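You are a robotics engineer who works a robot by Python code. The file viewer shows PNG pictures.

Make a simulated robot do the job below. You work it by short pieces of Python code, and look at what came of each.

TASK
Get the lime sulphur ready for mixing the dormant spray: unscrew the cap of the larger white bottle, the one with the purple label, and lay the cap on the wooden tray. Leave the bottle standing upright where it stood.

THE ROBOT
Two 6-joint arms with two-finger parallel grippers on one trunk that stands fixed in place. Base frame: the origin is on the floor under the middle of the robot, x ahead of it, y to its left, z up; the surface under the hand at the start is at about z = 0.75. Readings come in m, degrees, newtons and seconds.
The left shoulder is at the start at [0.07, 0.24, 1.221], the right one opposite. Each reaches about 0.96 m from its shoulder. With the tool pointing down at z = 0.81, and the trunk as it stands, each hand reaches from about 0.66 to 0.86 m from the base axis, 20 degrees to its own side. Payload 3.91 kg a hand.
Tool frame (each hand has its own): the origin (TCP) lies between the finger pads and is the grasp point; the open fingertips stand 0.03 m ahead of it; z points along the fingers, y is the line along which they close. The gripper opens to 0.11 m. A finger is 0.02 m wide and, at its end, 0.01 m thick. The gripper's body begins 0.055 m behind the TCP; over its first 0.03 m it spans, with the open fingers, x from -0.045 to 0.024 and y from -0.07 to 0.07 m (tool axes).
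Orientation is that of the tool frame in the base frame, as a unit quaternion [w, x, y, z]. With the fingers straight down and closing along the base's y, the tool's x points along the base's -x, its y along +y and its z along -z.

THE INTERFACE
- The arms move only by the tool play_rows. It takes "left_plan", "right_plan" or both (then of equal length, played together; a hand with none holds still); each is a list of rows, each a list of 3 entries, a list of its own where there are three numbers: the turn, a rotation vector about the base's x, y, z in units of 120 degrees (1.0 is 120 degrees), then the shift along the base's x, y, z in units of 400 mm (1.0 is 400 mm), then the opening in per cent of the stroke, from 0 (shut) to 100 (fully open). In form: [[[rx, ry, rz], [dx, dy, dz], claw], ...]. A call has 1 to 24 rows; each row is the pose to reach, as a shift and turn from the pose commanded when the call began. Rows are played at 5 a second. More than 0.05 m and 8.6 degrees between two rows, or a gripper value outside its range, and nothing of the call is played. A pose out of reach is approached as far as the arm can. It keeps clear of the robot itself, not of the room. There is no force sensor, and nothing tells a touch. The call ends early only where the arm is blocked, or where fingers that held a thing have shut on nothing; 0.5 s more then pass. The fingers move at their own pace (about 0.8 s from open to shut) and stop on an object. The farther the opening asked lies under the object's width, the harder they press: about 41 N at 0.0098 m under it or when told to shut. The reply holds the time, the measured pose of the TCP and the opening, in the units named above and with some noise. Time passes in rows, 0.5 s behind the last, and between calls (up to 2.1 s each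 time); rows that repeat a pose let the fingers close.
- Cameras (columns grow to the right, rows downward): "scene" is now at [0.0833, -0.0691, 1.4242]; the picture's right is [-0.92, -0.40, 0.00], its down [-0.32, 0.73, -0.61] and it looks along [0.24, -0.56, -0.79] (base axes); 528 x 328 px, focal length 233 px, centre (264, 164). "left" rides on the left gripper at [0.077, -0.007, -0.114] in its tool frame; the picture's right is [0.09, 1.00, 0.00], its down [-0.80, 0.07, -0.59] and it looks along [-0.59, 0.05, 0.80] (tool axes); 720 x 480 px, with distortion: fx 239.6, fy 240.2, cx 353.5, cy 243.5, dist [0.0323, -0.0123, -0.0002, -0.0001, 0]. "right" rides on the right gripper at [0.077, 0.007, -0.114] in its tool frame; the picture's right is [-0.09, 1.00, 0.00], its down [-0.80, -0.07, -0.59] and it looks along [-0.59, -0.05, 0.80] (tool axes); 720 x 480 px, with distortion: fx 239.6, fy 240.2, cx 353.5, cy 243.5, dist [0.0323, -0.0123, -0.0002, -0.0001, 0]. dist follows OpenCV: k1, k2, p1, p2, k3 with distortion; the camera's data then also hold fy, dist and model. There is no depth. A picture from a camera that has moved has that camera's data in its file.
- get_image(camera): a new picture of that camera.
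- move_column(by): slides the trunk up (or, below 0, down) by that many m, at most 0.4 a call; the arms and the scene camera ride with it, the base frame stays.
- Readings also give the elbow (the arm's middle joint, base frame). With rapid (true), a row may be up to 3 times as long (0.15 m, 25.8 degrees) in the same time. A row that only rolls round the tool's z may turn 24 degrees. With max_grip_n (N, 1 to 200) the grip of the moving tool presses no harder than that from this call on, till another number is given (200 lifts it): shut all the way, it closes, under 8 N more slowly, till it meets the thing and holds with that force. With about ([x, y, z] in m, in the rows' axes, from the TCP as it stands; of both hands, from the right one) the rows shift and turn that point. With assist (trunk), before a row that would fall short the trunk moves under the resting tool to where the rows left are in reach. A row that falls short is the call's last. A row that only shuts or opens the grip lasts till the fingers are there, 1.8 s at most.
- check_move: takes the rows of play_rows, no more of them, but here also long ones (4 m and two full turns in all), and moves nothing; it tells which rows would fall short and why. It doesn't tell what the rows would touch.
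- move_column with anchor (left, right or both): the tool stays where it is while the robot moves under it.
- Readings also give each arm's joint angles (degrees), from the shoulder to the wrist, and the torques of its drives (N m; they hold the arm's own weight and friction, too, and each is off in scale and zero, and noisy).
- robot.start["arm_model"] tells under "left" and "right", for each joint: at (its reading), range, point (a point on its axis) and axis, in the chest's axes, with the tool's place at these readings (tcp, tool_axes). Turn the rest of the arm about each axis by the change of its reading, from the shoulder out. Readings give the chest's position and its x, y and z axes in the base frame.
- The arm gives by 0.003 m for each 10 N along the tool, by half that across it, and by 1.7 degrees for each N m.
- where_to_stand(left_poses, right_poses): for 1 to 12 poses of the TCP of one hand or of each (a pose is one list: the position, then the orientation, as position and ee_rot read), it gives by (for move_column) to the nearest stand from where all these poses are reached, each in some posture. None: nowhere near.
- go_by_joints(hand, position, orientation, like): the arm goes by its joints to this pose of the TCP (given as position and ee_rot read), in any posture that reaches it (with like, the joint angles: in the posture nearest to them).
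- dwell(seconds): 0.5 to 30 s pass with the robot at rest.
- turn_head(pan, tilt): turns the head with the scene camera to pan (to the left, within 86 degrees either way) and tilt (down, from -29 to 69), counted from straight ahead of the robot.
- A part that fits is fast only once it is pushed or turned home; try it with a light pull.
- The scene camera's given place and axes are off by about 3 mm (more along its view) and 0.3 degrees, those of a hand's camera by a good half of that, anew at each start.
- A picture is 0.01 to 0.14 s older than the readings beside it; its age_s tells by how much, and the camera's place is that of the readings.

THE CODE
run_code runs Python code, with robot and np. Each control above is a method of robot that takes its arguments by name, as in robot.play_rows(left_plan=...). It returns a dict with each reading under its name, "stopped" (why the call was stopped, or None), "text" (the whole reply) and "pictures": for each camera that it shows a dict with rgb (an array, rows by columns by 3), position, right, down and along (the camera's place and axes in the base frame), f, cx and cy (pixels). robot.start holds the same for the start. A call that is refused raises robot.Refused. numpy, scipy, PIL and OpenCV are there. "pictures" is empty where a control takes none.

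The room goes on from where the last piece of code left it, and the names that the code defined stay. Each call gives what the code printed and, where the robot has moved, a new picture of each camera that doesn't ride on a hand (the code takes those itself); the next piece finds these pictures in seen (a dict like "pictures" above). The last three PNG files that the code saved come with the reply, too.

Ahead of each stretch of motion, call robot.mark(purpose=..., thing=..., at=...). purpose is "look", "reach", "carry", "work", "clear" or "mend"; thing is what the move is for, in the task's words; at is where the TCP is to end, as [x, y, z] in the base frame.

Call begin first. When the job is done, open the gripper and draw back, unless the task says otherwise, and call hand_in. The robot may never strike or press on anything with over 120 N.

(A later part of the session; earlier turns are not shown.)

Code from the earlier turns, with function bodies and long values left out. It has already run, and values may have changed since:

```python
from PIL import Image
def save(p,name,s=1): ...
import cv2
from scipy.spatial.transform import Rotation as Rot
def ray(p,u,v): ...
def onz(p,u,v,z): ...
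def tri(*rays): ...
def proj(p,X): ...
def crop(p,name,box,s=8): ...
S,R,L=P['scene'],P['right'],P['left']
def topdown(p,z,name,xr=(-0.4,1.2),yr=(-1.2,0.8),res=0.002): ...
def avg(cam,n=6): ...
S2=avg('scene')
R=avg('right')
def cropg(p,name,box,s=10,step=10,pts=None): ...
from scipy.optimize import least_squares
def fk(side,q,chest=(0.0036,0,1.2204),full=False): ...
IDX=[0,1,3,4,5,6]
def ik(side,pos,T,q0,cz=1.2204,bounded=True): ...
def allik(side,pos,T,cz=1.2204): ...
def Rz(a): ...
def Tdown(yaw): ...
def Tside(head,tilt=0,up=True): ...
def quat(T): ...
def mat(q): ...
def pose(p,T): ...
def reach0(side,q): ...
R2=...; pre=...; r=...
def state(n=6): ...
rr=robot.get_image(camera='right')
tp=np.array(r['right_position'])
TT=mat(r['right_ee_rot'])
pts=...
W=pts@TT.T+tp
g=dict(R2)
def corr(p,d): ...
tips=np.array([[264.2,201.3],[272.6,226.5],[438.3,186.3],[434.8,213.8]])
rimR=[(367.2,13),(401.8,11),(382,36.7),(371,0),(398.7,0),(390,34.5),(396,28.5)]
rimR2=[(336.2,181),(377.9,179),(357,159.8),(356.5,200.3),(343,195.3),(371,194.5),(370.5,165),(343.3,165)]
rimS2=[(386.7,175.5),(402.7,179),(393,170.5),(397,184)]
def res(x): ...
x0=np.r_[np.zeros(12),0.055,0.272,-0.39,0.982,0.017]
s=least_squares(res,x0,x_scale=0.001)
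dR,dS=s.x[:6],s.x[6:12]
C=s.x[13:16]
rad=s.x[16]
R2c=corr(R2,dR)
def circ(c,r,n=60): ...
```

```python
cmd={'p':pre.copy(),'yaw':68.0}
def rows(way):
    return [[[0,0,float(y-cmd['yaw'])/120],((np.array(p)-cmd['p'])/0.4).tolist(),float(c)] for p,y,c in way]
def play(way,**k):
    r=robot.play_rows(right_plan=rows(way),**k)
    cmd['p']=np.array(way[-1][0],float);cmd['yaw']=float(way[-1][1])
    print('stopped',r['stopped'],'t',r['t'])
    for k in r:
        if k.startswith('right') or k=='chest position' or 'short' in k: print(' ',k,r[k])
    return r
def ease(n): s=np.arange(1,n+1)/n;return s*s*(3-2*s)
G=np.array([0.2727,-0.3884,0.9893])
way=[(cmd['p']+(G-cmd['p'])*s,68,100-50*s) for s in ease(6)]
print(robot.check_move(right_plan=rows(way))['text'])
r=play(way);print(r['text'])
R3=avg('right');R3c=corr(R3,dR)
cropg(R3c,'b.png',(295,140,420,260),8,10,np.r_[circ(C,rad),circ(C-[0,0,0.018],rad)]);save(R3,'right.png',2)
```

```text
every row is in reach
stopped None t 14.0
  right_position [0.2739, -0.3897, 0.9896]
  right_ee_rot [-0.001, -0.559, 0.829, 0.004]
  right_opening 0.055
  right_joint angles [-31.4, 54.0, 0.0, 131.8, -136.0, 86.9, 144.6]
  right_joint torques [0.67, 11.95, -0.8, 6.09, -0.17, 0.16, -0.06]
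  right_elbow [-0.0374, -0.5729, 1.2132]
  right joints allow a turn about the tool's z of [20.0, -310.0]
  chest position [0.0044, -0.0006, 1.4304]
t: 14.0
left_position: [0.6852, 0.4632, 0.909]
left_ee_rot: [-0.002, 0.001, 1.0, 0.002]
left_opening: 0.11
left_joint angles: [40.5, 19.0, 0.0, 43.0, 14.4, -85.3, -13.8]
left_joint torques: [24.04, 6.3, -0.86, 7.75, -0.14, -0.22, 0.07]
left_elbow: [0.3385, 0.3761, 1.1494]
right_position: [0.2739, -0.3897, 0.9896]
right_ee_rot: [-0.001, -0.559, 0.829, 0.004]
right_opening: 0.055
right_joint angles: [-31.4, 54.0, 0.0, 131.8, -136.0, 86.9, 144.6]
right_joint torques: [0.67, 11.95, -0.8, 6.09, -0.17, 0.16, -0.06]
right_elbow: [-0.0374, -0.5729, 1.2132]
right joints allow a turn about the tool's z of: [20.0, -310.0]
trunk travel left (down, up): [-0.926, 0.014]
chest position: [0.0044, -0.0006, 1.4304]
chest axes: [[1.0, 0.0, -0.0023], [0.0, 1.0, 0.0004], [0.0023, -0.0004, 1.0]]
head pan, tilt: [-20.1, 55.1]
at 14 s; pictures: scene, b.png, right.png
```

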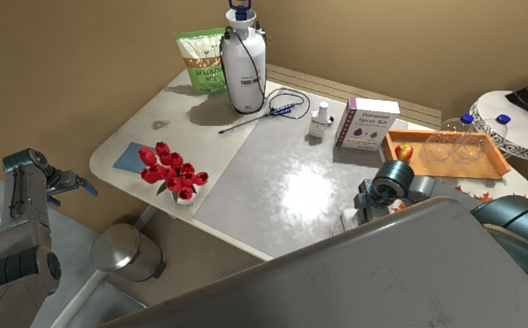

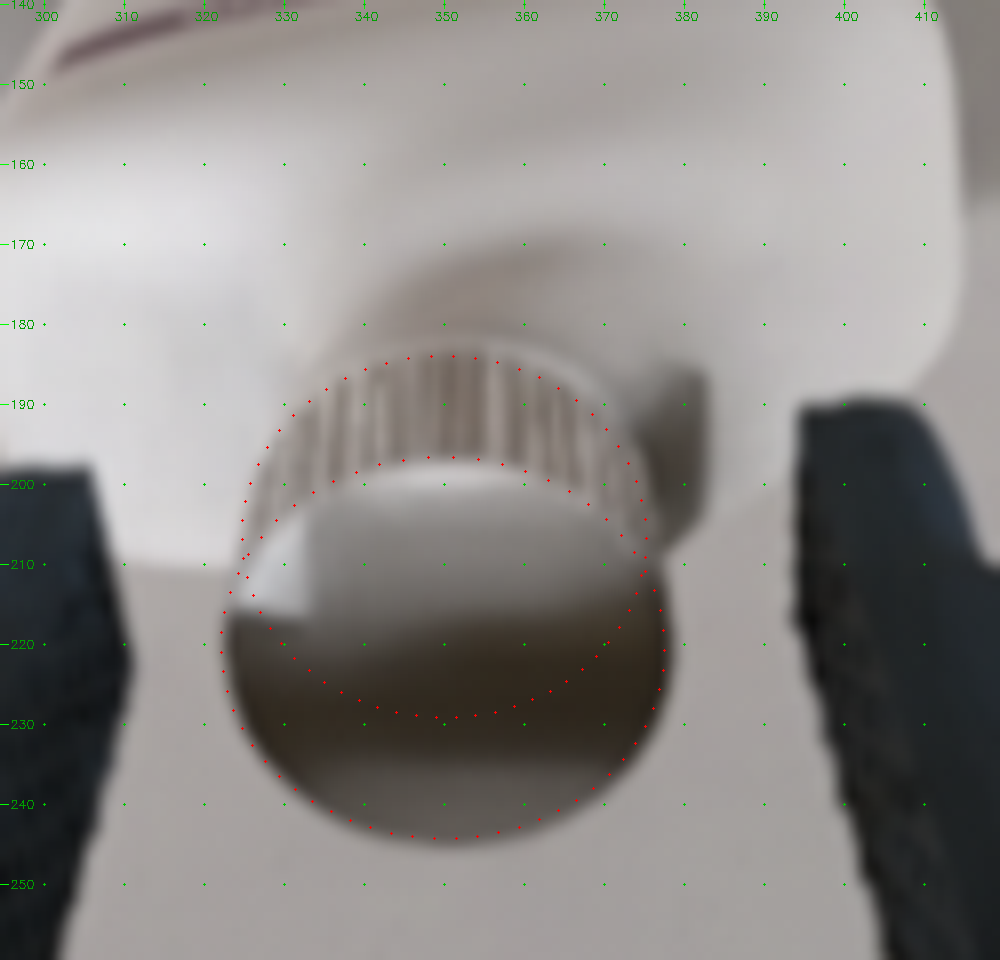

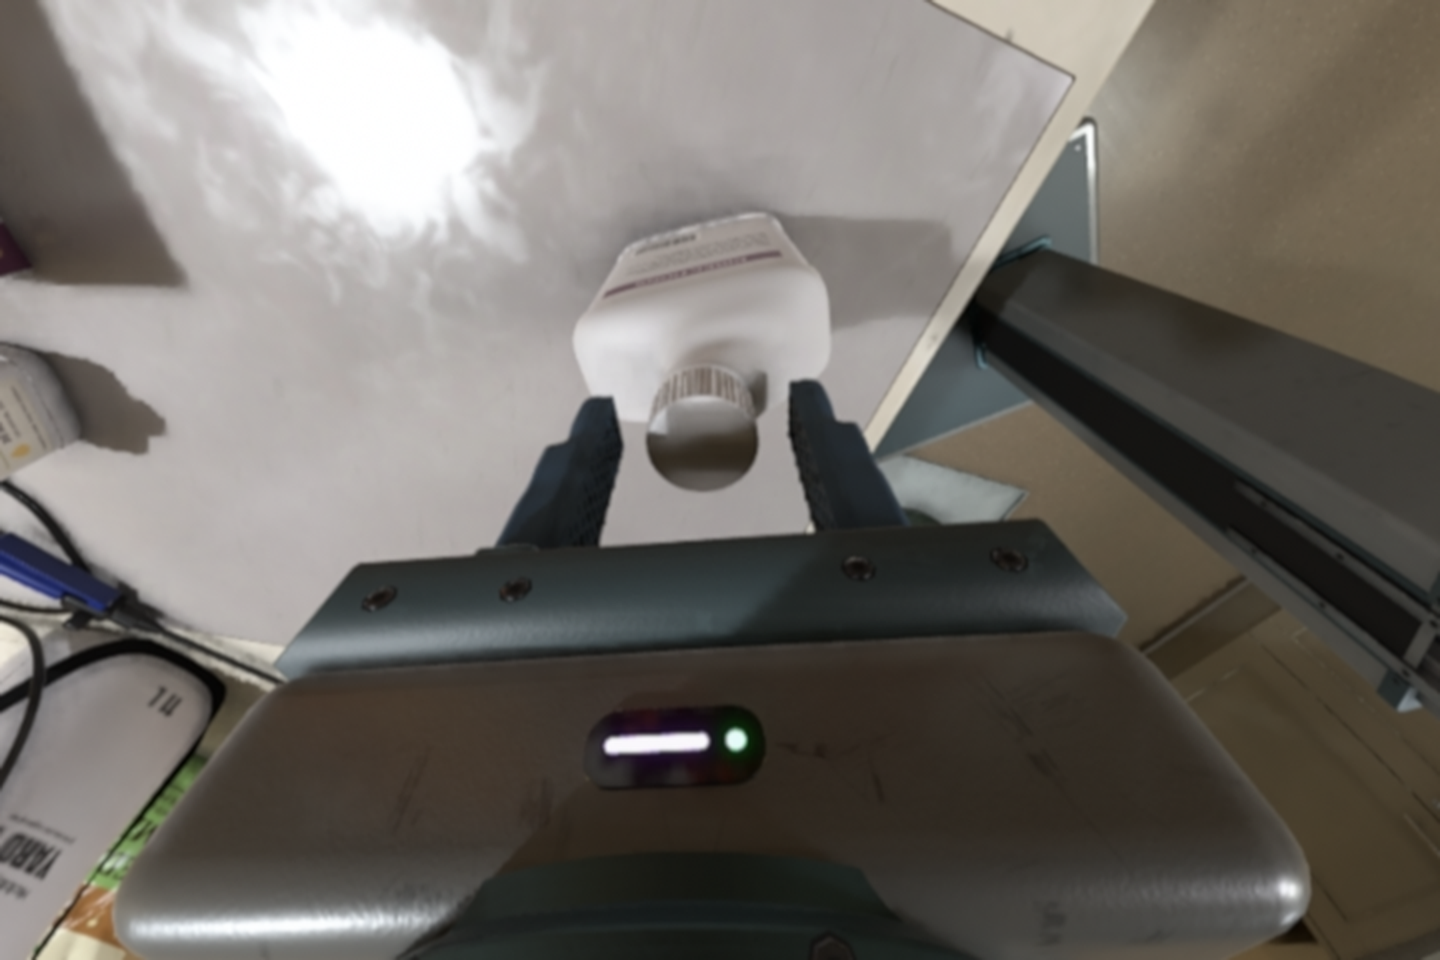

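```python
Mc=np.stack([R2['right'],R2['down'],R2['along']],1);off=Mc.T@(tp-R2['position']);Tc=Mc.T@TT
def tcp_of(p):
    M=np.stack([p['right'],p['down'],p['along']],1);return p['position']+M@off,M@Tc
print(tcp_of(R3))
S4=avg('scene')
G2=G+np.array([-0.0007,0.0007,0])
r=play([(G2,68,40),(G2,68,0),(G2,68,0)])
R4=robot.get_image(camera='right')['pictures']['right']
if 0.028<r['right_opening']<0.037:
    Gp=G2-[0,0,0.010]
    robot.mark(purpose="work",thing="cap of the larger white bottle: press the bottle onto the table and unscrew",at=G2.tolist())
    way=[(G2+(Gp-G2)*s,68,0) for s in (0.35,0.7,1.0)]+[(Gp,68+a,0) for a in (2,6,11,16,21)]
    r=play(way)
    R5=avg('right');save(R5,'right.png',2)
    def td(p,z=0.90,h=0.09,res=0.0004):
        p=corr(p,dR);xs=np.arange(C[0]+h,C[0]-h,-res);ys=np.arange(C[1]+h,C[1]-h,-res);Y,X=np.meshgrid(ys,xs)
        uv=proj(p,np.stack([X.ravel(),Y.ravel(),np.full(X.size,z)],1))
        m=cv2.remap(p['rgb'],uv[:,0].reshape(X.shape).astype('f4'),uv[:,1].reshape(X.shape).astype('f4'),cv2.INTER_CUBIC)
        cs=np.array([[.054,.026,0],[.054,-.026,0],[-.054,-.026,0],[-.054,.026,0]])@Rz(-14.5).T
        cv2.polylines(m,[np.int32(np.c_[(h-cs[:,1])/res,(h-cs[:,0])/res])],True,(0,255,0),1);return m
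    Image.fromarray(np.hstack([td(R3),td(R4),td(R5)])).save('a.png')
```

```text
(array([ 0.2713, -0.3891,  0.9898]), array([[-0.3748, -0.9271, -0.0042],
       [-0.927 ,  0.3748,  0.0052],
       [-0.0033,  0.0057, -1.    ]]))
stopped None t 15.4
  right_position [0.2716, -0.3889, 0.9895]
  right_ee_rot [0.002, -0.559, 0.829, 0.0]
  right_opening 0.0324
  right_joint angles [-31.9, 53.9, 0.0, 132.2, -136.7, 86.4, 144.9]
  right_joint torques [-0.46, 11.65, -0.51, 7.17, 0.26, 0.33, 0.0]
  right_elbow [-0.0395, -0.5722, 1.213]
  right joints allow a turn about the tool's z of [20.0, -310.0]
  chest position [0.0049, -0.001, 1.4304]
stopped None t 17.6
  right_position [0.2711, -0.3835, 0.9888]
  right_ee_rot [0.001, -0.697, 0.717, 0.0]
  right_opening 0.0324
  right_joint angles [-31.1, 52.4, 0.0, 131.9, -137.1, 87.7, 123.5]
  right_joint torques [-3.64, 9.35, -1.01, -0.04, -0.65, 0.33, -0.4]
  right_elbow [-0.0435, -0.5647, 1.2043]
  right joints allow a turn about the tool's z of [50.0, -290.0]
  chest position [0.0014, 0.0034, 1.4301]
at 18 s; pictures: scene, right.png, a.png
```

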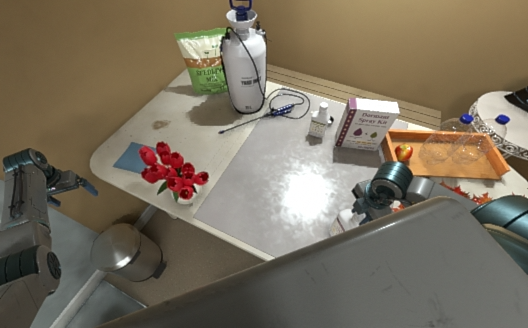

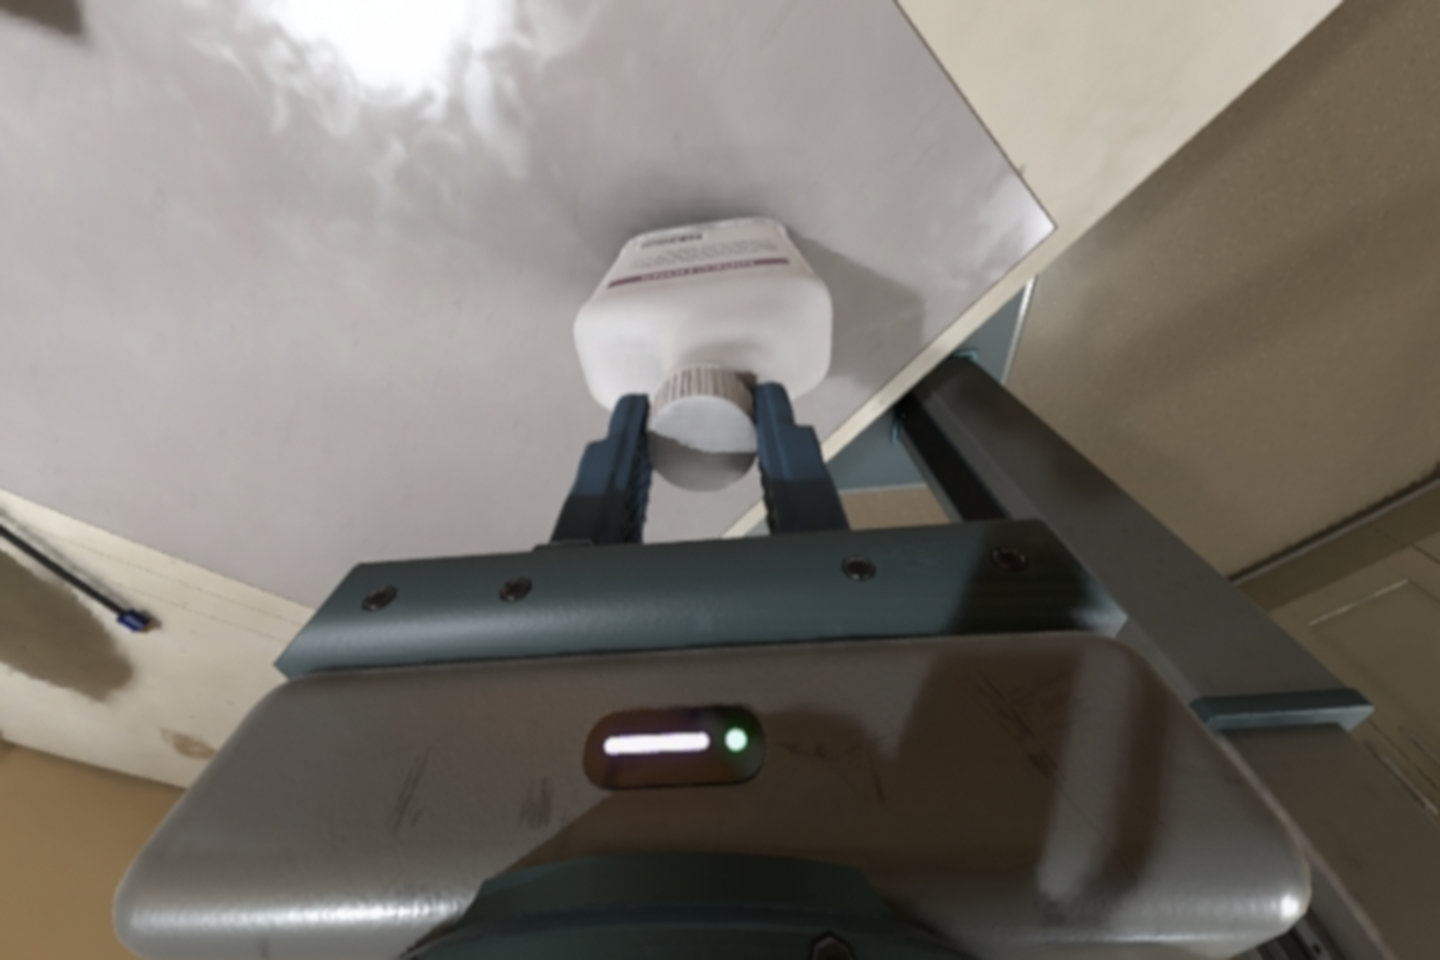

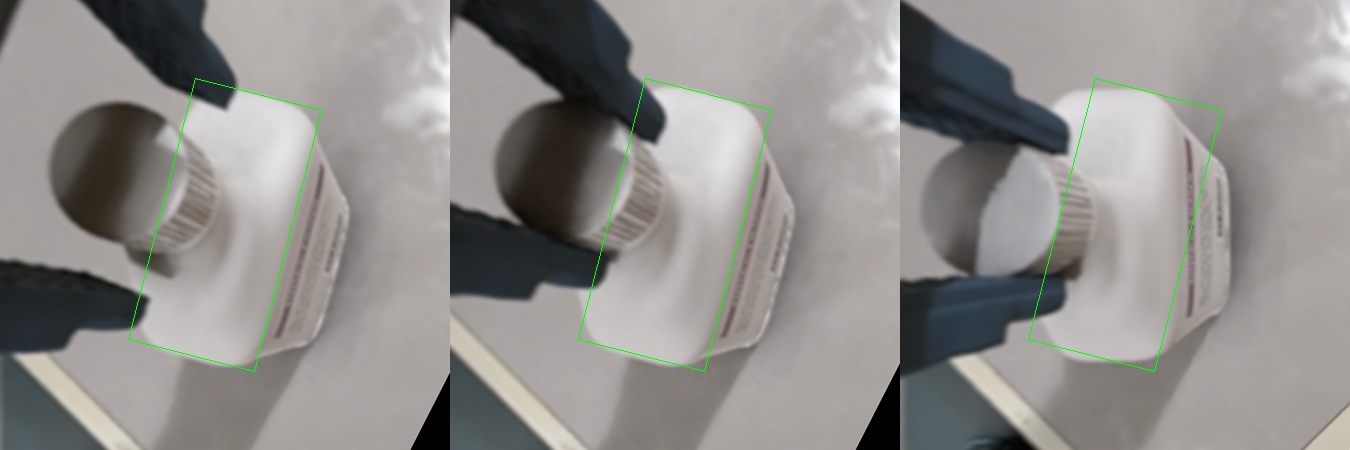

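```python
def unroll(p,cz_top):
    pc=corr(p,dR);t,T=tcp_of(p)
    a=np.radians(np.arange(-70,70,0.15));z=np.arange(0.008,0.038,0.0001)
    A,Z=np.meshgrid(a,z)
    X=np.stack([0.017*np.cos(A).ravel(),0.017*np.sin(A).ravel(),Z.ravel()],1)@T.T+t
    uv=proj(pc,X)
    m=cv2.remap(p['rgb'],uv[:,0].reshape(A.shape).astype('f4'),uv[:,1].reshape(A.shape).astype('f4'),cv2.INTER_CUBIC)
    return m
u3,u4,u5=[unroll(p,0) for p in (R3,R4,R5)]
Image.fromarray(np.vstack([u3,u4,u5])).save('a.png')
def jac(side,q,cz):
    J=np.zeros((6,7));p,T=fk(side,q,(0,0,cz))
    for i in IDX:
        qq=np.array(q,float);qq[i]+=0.01;p2,T2=fk(side,qq,(0,0,cz))
        J[:,i]=np.r_[p2-p,Rot.from_matrix(T2@np.linalg.inv(T)).as_rotvec()]/np.radians(0.01)
    return J
J=jac('right',r['right_joint angles'],1.43);print(J)
tau0=np.array([0.1,11.8,-0.65,6.6,0.05,0.25,-0.03])
dt=np.array(r['right_joint torques'])-tau0
print('Fz',-(J[2]@dt)/(J[2]@J[2]), np.linalg.lstsq(-J[:3,IDX].T,dt[IDX],rcond=None)[0])
def stripe(p,uv1,uv2,z=0.87):
    pc=corr(p,dR);a,b=onz(pc,*uv1,z),onz(pc,*uv2,z);return np.degrees(np.arctan2(*(a-b)[[1,0]])),(a+b)/2
print(stripe(R3,(302.5,147),(390,126.8)),stripe(R5,(304.5,142.3),(394,130.3)))
```

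```text
[[ 0.4414  0.0747  0.      0.0102 -0.1005 -0.1612  0.    ]
 [ 0.0001 -0.2749  0.      0.3011  0.1611 -0.1006 -0.0001]
 [ 0.2016  0.1246  0.      0.2641  0.0002 -0.0014 -0.    ]
 [-0.     -0.8576  0.      0.4075  0.8479 -0.5294  0.0052]
 [-1.      0.0002  0.     -0.6099  0.5291  0.8484  0.0043]
 [ 0.0004  0.5143  0.      0.6797 -0.0335  0.0009 -1.    ]]
Fz 22.33851895739846 [-2.0857  1.7164 23.3947]
(np.float64(-15.06736412306188), array([ 0.2654, -0.4118,  0.87  ])) (np.float64(0.5653565782666384), array([ 0.2724, -0.4064,  0.87  ]))
at 18 s; pictures: a.png
```

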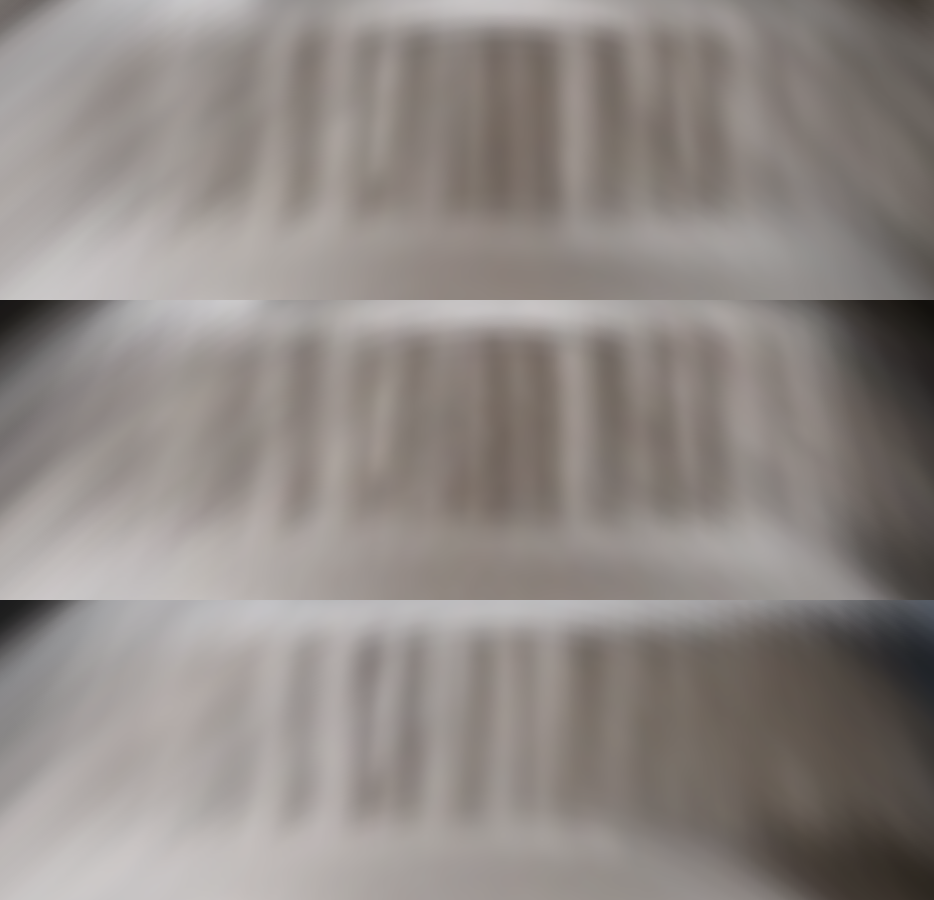

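```python
Gq=Gp+np.array([0.0005,-0.0048,-0.009])
way=[(Gp+(Gq-Gp)*s,89,0) for s in (0.35,0.7,1.0,1.0)]+[(Gq,89+a,0) for a in (3,8,13)]
r=play(way)
R6=avg('right');save(R6,'right.png',2)
Image.fromarray(np.hstack([td(R3),td(R5),td(R6)])).save('a.png')
Image.fromarray(np.vstack([unroll(p,0) for p in (R4,R5,R6)])).save('b.png')
def force(r):
    J=jac('right',r['right_joint angles'],1.43);dt=np.array(r['right_joint torques'])-tau0
    return np.linalg.lstsq(-J[:3,IDX].T,dt[IDX],rcond=None)[0]
print(force(r))
```

```text
stopped None t 19.5
  right_position [0.2706, -0.3839, 0.989]
  right_ee_rot [-0.003, 0.777, -0.63, 0.001]
  right_opening 0.0324
  right_joint angles [-31.3, 53.3, 0.0, 131.3, -136.5, 86.6, 110.1]
  right_joint torques [-8.52, 7.79, -0.76, -6.97, -1.42, 0.08, -0.24]
  right_elbow [-0.0403, -0.5672, 1.2092]
  right joints allow a turn about the tool's z of [60.0, -280.0]
  chest position [-0.0002, 0.0062, 1.4308]
[-2.2033  5.646  45.906 ]
at 20 s; pictures: scene, right.png, a.png, b.png
```

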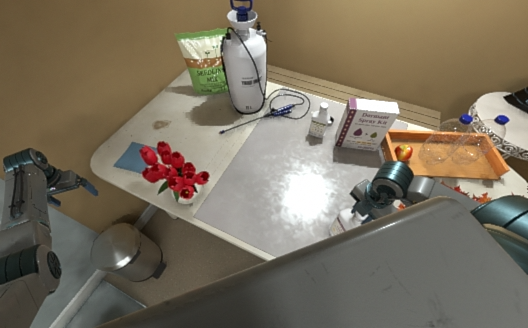

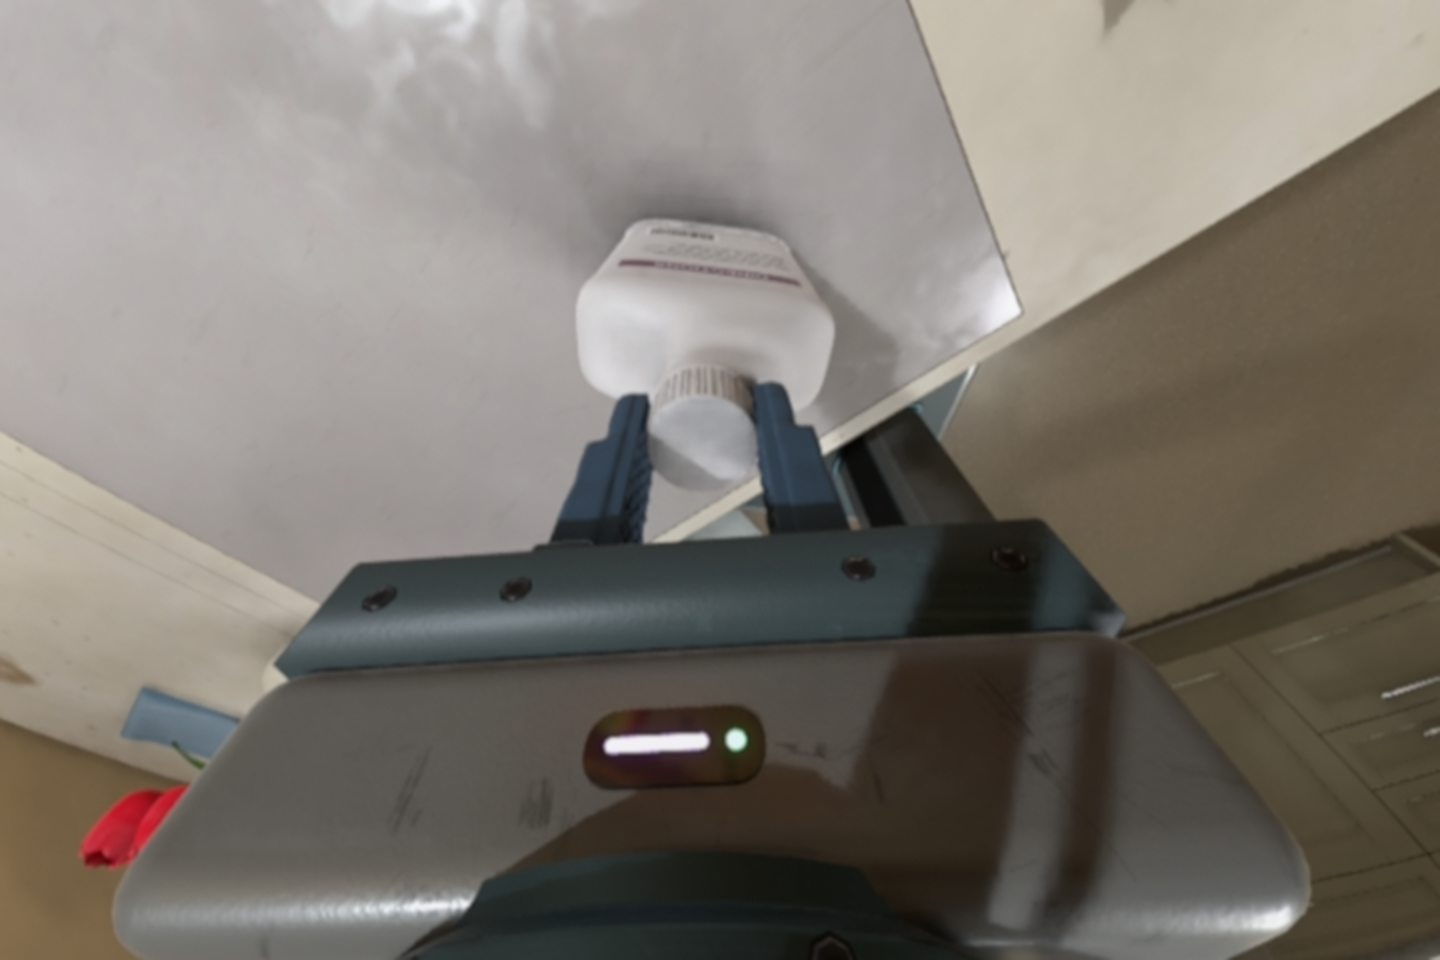

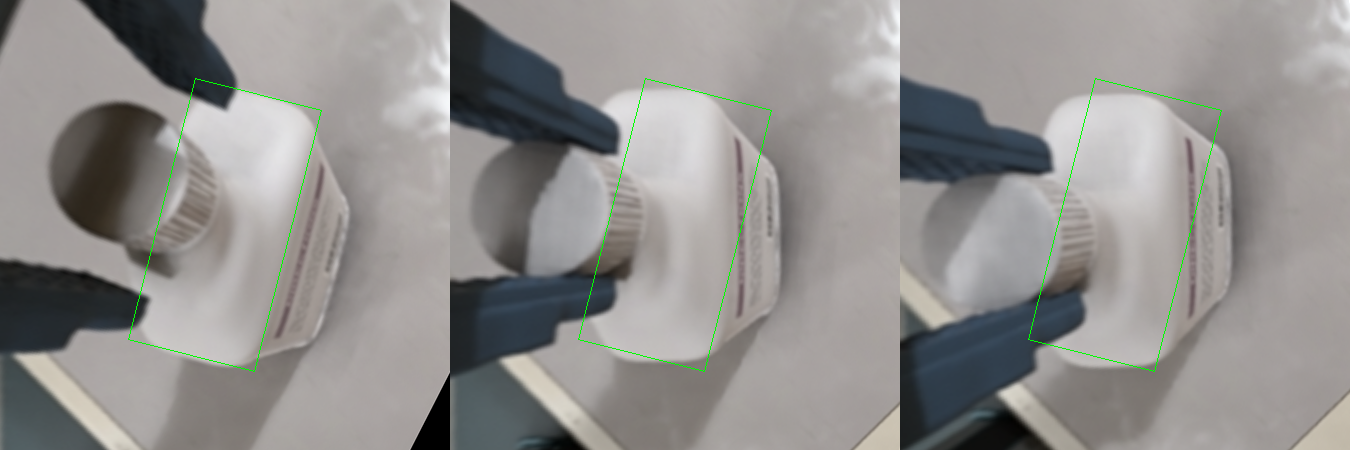

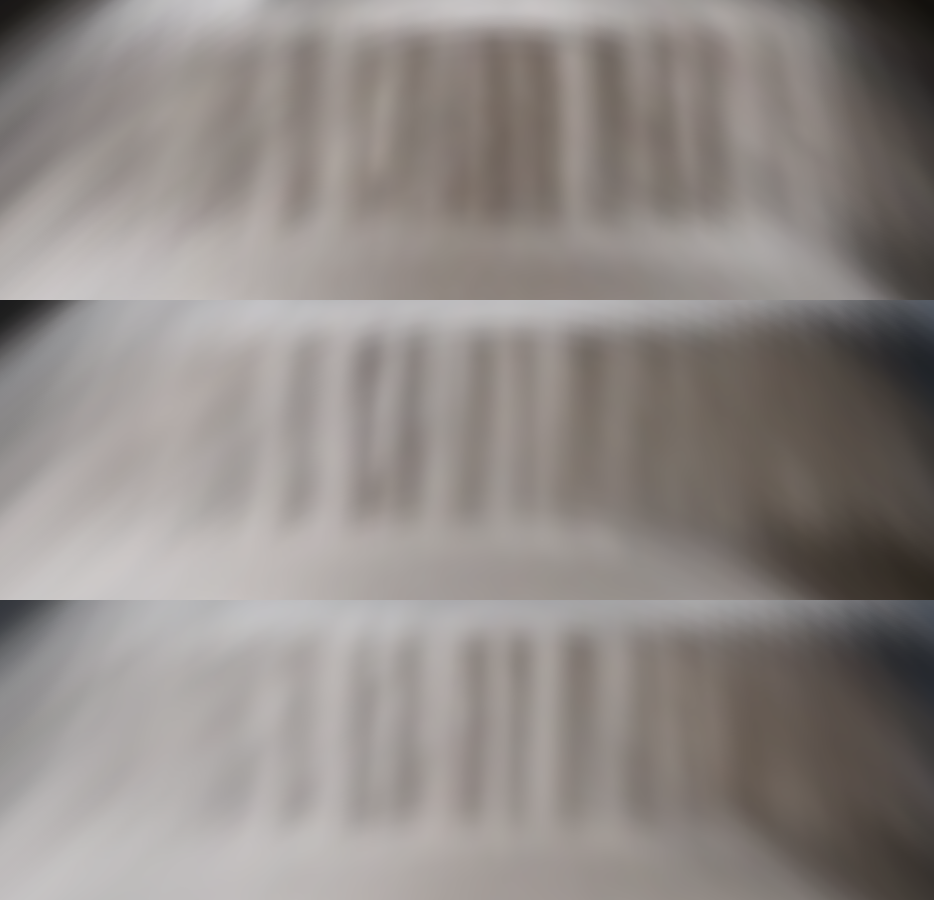

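```python
Gl=np.array([0.2713,-0.3850,0.9865])
y0=cmd['yaw']
way=[(Gq,y0+a,0) for a in (10,26,44)]+[(Gq+(Gl-Gq)*s,y0+44+8.4*(i+1),0) for i,s in enumerate((0.35,0.7,1.0))]
a0=way[-1][1]
way+=[(Gl,a0+a,0) for a in (18,40,62,84,106,128,150,172,192,207)]
print(robot.check_move(right_plan=rows(way))['text'])
r=play(way);print(force(r))
R7=avg('right');save(R7,'right.png',2)
Image.fromarray(np.hstack([td(R3),td(R6),td(R7)])).save('a.png')
cropg(R7,'b.png',(295,140,420,260),8,10)
```

```text
every row is in reach
stopped None t 23.4
  right_position [0.2723, -0.3829, 0.9913]
  right_ee_rot [-0.001, -0.155, 0.988, -0.001]
  right_opening 0.0324
  right_joint angles [-30.9, 52.6, 0.0, 132.6, -137.1, 88.5, -165.4]
  right_joint torques [-3.69, 10.84, -0.7, 3.46, 0.27, 0.44, -0.03]
  right_elbow [-0.0402, -0.5658, 1.21]
  right joints allow a turn about the tool's z of [330.0, 0.0]
  chest position [0.0025, 0.0017, 1.4304]
[ 3.3352  1.2461 10.5876]
at 23 s; pictures: scene, right.png, a.png, b.png
```

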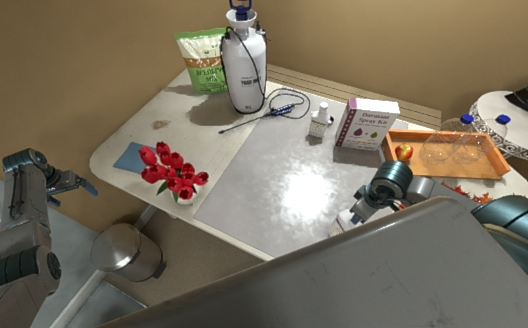

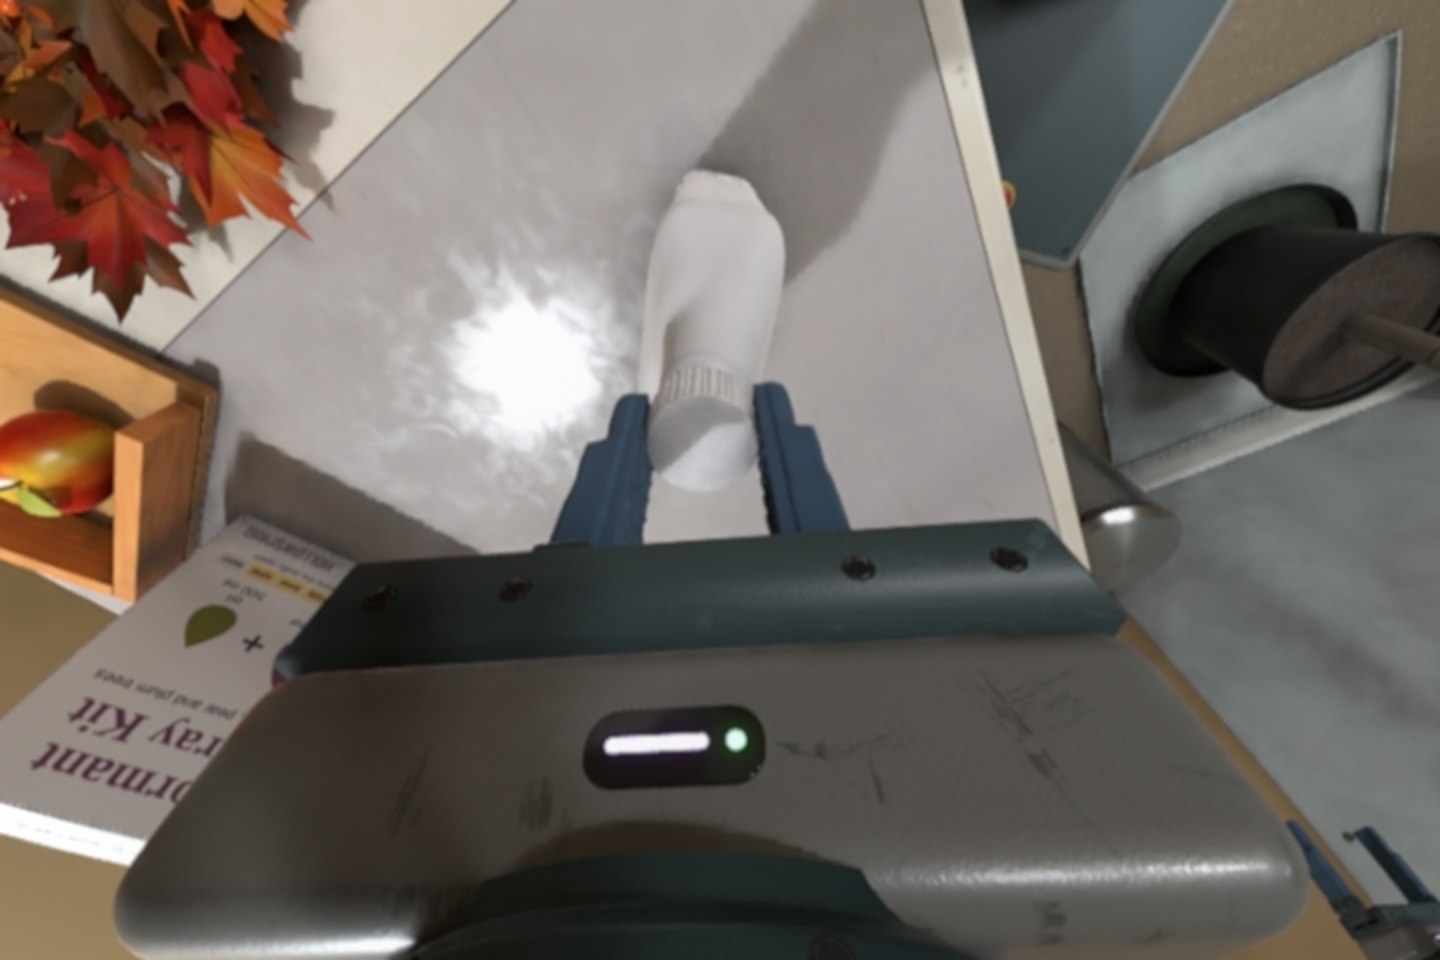

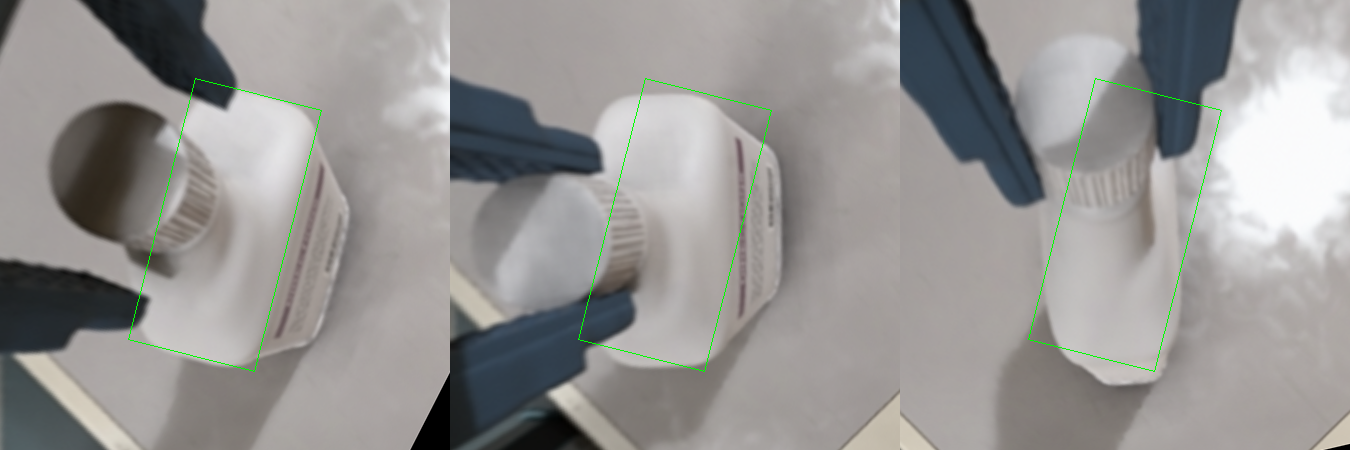

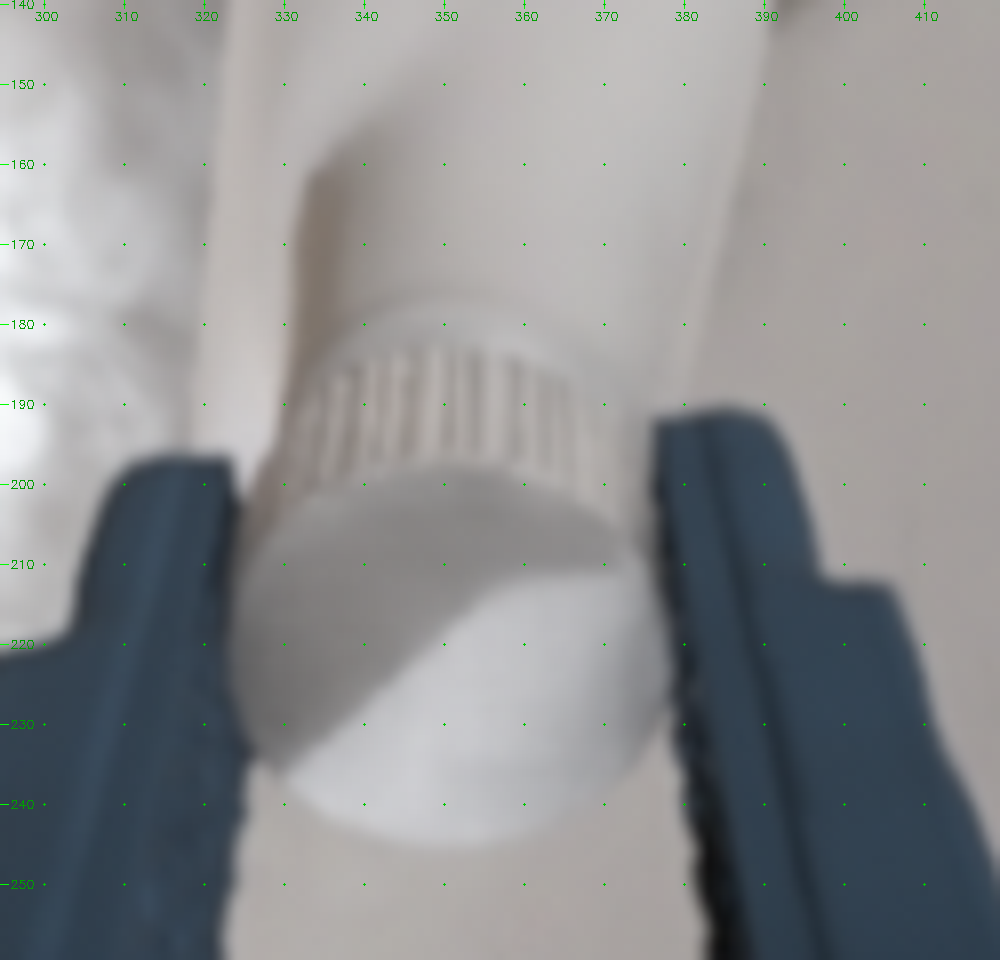

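```python
Gu=np.array([0.2719,-0.3828,0.9995])
p0=cmd['p'].copy()
r=play([(p0+(Gu-p0)*s,cmd['yaw'],0) for s in (0.3,0.65,1.0)]);print(force(r))
R8=avg('right')
print(tcp_of(R7)[0],tcp_of(R8)[0])
cropg(R7,'a.png',(290,70,430,260),6,10);cropg(R8,'b.png',(290,70,430,260),6,10)
```

```text
stopped None t 24.7
  right_position [0.2713, -0.3828, 0.997]
  right_ee_rot [-0.001, -0.157, 0.988, 0.002]
  right_opening 0.0324
  right_joint angles [-31.3, 54.1, 0.0, 133.4, -136.0, 87.9, -164.3]
  right_joint torques [1.8, 13.1, -0.97, 8.94, -0.08, 0.11, -0.02]
  right_elbow [-0.0357, -0.5711, 1.2146]
  right joints allow a turn about the tool's z of [330.0, 0.0]
  chest position [0.004, -0.0023, 1.4298]
[ 0.1247  0.3741 -9.2925]
[ 0.2718 -0.3817  0.992 ] [ 0.2706 -0.383   0.997 ]
at 25 s; pictures: scene, a.png, b.png
```

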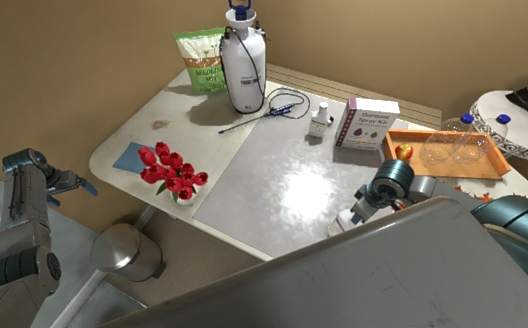

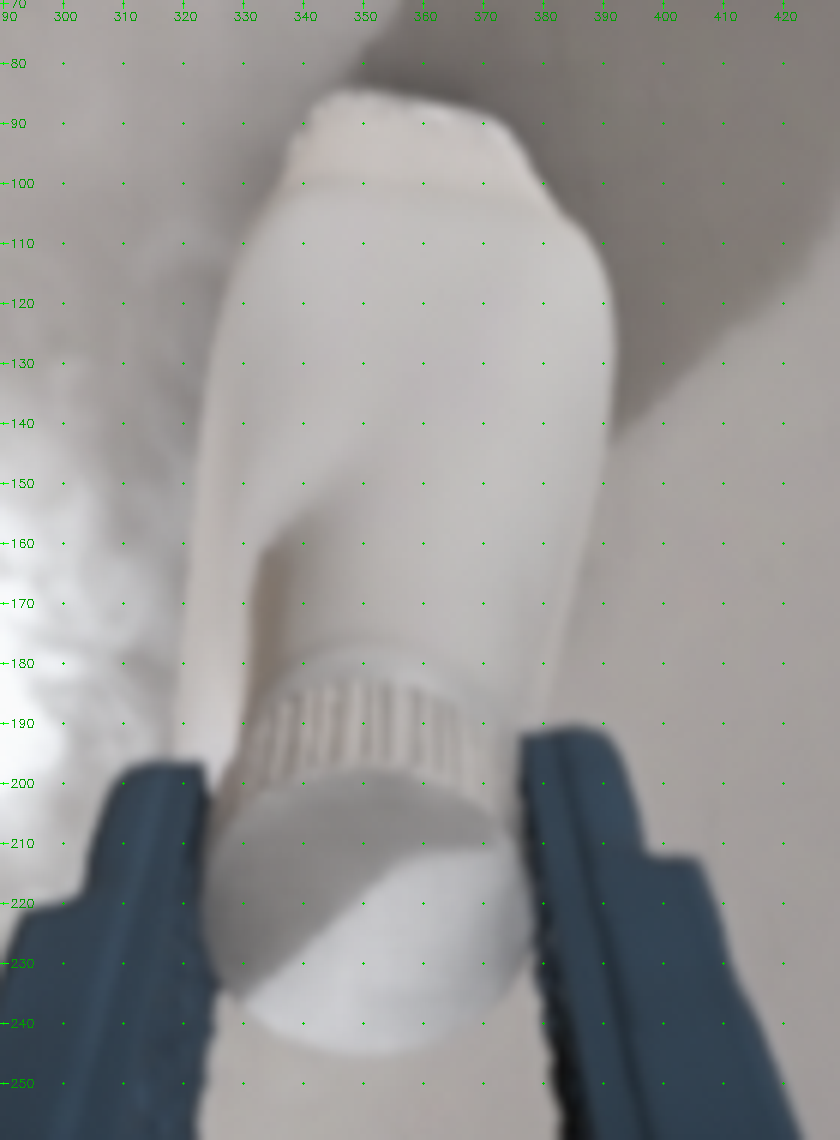

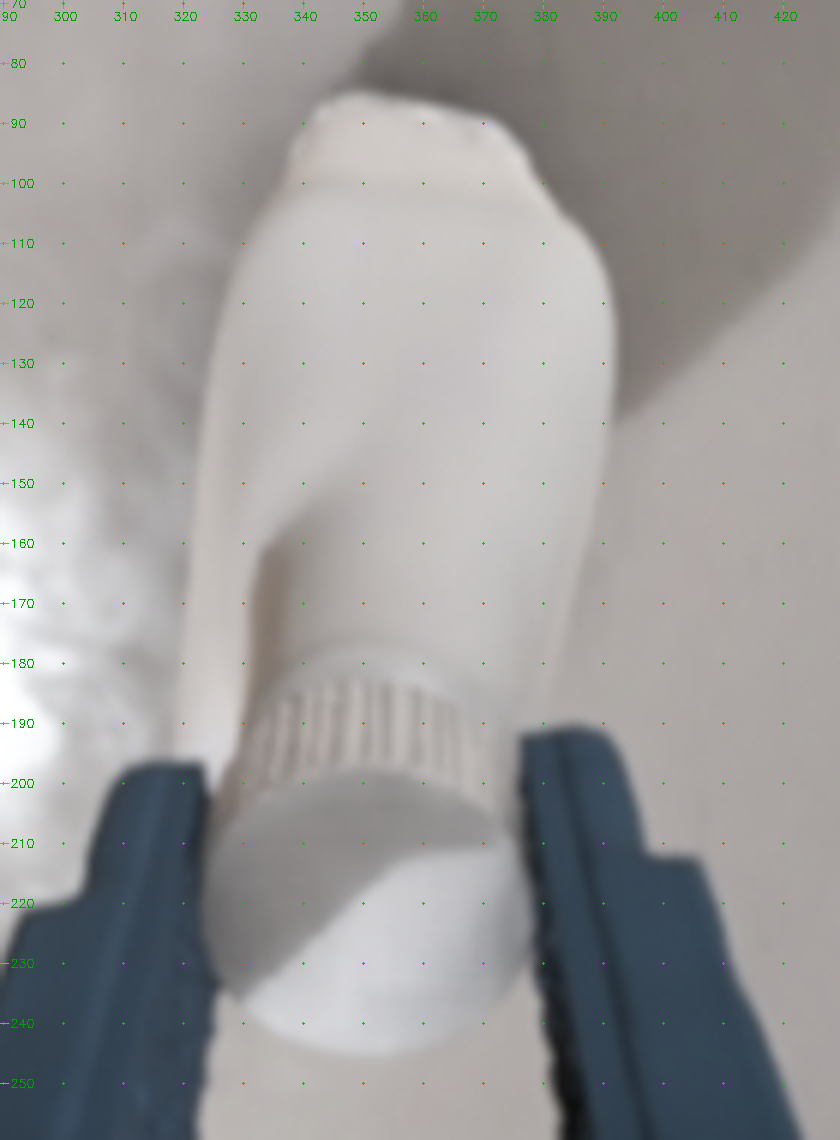

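```python
Gh=np.array([0.2729,-0.3880,0.9915])
robot.mark(purpose="work",thing="cap of the larger white bottle: wind the wrist back and unscrew further",at=Gh.tolist())
p0=cmd['p'].copy();y0=cmd['yaw']
way=[]
for s,sz in ((0.25,0),(0.65,0),(0.93,0.1),(1,0.45),(1,0.8),(1,1)):
    p=p0+(Gh-p0)*s;p[2]=p0[2]+(Gh[2]-p0[2])*sz
    way.append((p,y0-15.5*s,0))
y1=y0-15.5
way+=[(Gh,y1,52)]
prof=np.cumsum([12]+[23]*12+[16,8.0]);prof*= (y1-51)/prof[-1]
way+=[(Gh,y1-a,52) for a in prof]
print(len(way),robot.check_move(right_plan=rows(way))['text'])
r=play(way);print(force(r))
R9=avg('right');print(tcp_of(R9)[0])
Image.fromarray(np.hstack([td(R3),td(R9)])).save('a.png')
cropg(corr(R9,dR),'b.png',(295,140,420,260),8,10,np.r_[circ(C+[0,0,0.0025],rad)])
```

```text
22 every row is in reach
stopped None t 30.1
  right_position [0.2732, -0.3878, 0.9904]
  right_ee_rot [0.001, -0.431, 0.903, 0.001]
  right_opening 0.057
  right_joint angles [-31.5, 54.2, 0.0, 132.2, -136.2, 86.7, 162.1]
  right_joint torques [0.69, 11.67, -1.32, 6.16, -0.02, 0.15, 0.07]
  right_elbow [-0.0383, -0.5745, 1.2145]
  right joints allow a turn about the tool's z of [10.0, -330.0]
  chest position [0.0028, 0.0003, 1.4309]
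[-1.8201 -0.0307  1.5538]
[ 0.2723 -0.3869  0.992 ]
at 30 s; pictures: scene, a.png, b.png
```

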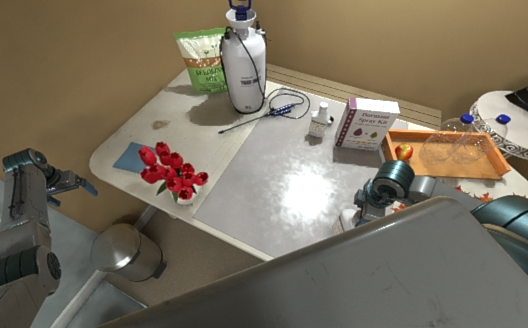

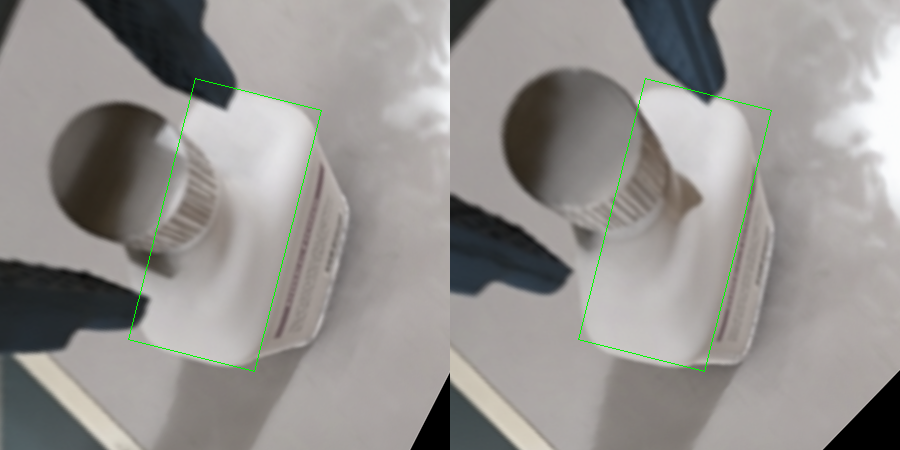

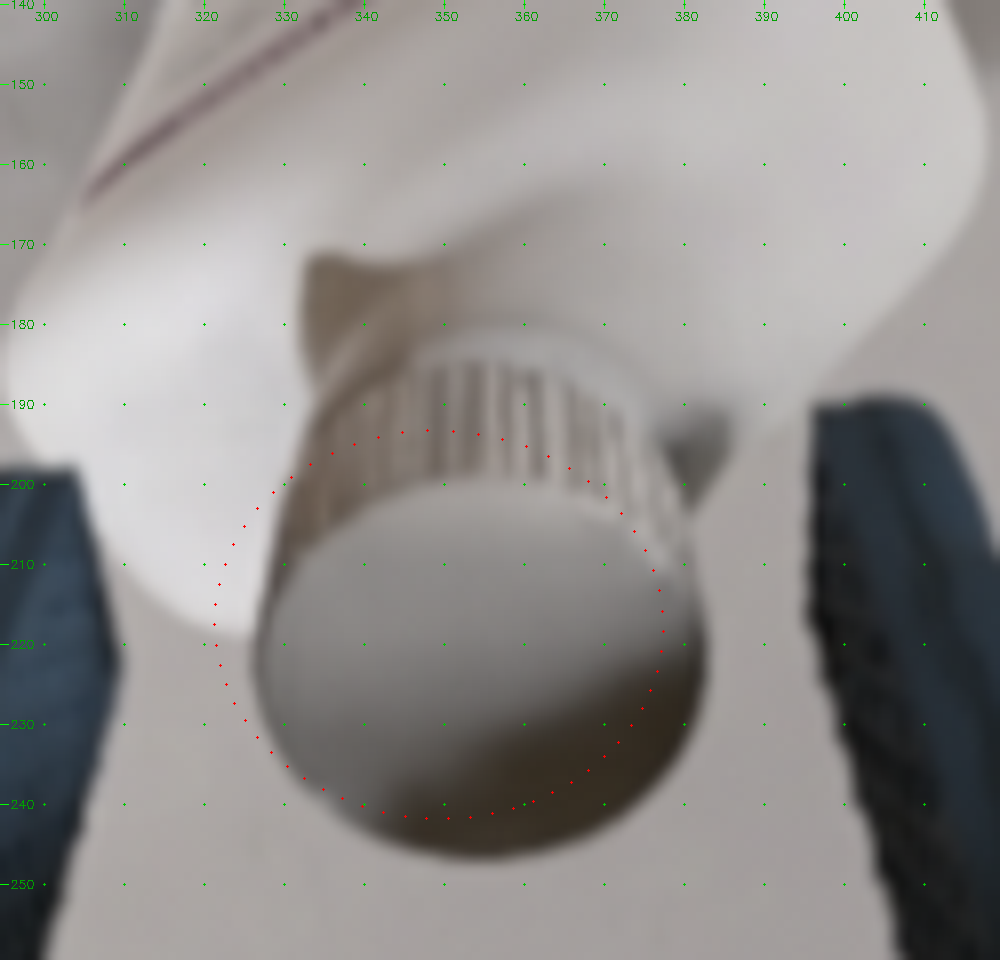

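```python
R9c=corr(R9,dR)
d=onz(R9c,354.5,222.8,0.9788)-onz(R9c,350.8,221.0,0.9788);print(d)
Gg=Gh+d*0.9+[0,0,0.0005]
r=play([(Gg,51,42),(Gg,51,0)])
R10=avg('right',3)
if 0.030<r['right_opening']<0.035:
    prof=np.cumsum([10,18]+[23]*12+[16,8.0]);prof*=326/prof[-1]
    way=[(Gg+[0,0,0.0006+0.003*a/360],51+a,0) for a in prof]
    way[0]=(way[0][0],51+8,0)
    print(robot.check_move(right_plan=rows(way))['text'])
    try: r=play(way)
    except robot.Refused as ex:
        print(ex)
        Gg2=Gg+[0,0,0.0018]
        way=[(Gg2,51+8,0)]+[(Gg2,51+a,0) for a in prof[1:]]
        r=play(way)
    print(force(r))
    R11=avg('right');print(tcp_of(R10)[0],tcp_of(R11)[0])
    Image.fromarray(np.hstack([td(R3),td(R10),td(R11)])).save('a.png')
    cropg(R11,'b.png',(290,70,430,260),6,10)
```

```text
[-0.0007  0.0025  0.    ]
stopped None t 31.8
  right_position [0.2716, -0.3862, 0.9911]
  right_ee_rot [0.001, -0.431, 0.903, 0.0]
  right_opening 0.0324
  right_joint angles [-31.3, 53.4, 0.0, 132.6, -136.8, 87.6, 162.0]
  right_joint torques [0.57, 11.4, -0.93, 7.07, 0.08, -0.17, -0.04]
  right_elbow [-0.0392, -0.5688, 1.2115]
  right joints allow a turn about the tool's z of [10.0, -330.0]
  chest position [0.0025, 0.0001, 1.4309]
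every row is in reach
stopped None t 35.6
  right_position [0.272, -0.3854, 0.9954]
  right_ee_rot [-0.003, -0.15, 0.989, 0.001]
  right_opening 0.0324
  right_joint angles [-30.9, 53.6, 0.0, 132.7, -136.1, 88.3, -164.0]
  right_joint torques [1.1, 11.41, -0.79, 6.56, -0.04, -0.01, -0.03]
  right_elbow [-0.0386, -0.571, 1.2154]
  right joints allow a turn about the tool's z of [330.0, 0.0]
  chest position [0.0027, 0.0001, 1.4309]
[-2.6132 -1.0766  1.2842]
[ 0.2729 -0.3838  0.9933] [ 0.2724 -0.3839  0.9954]
at 36 s; pictures: scene, a.png, b.png
```

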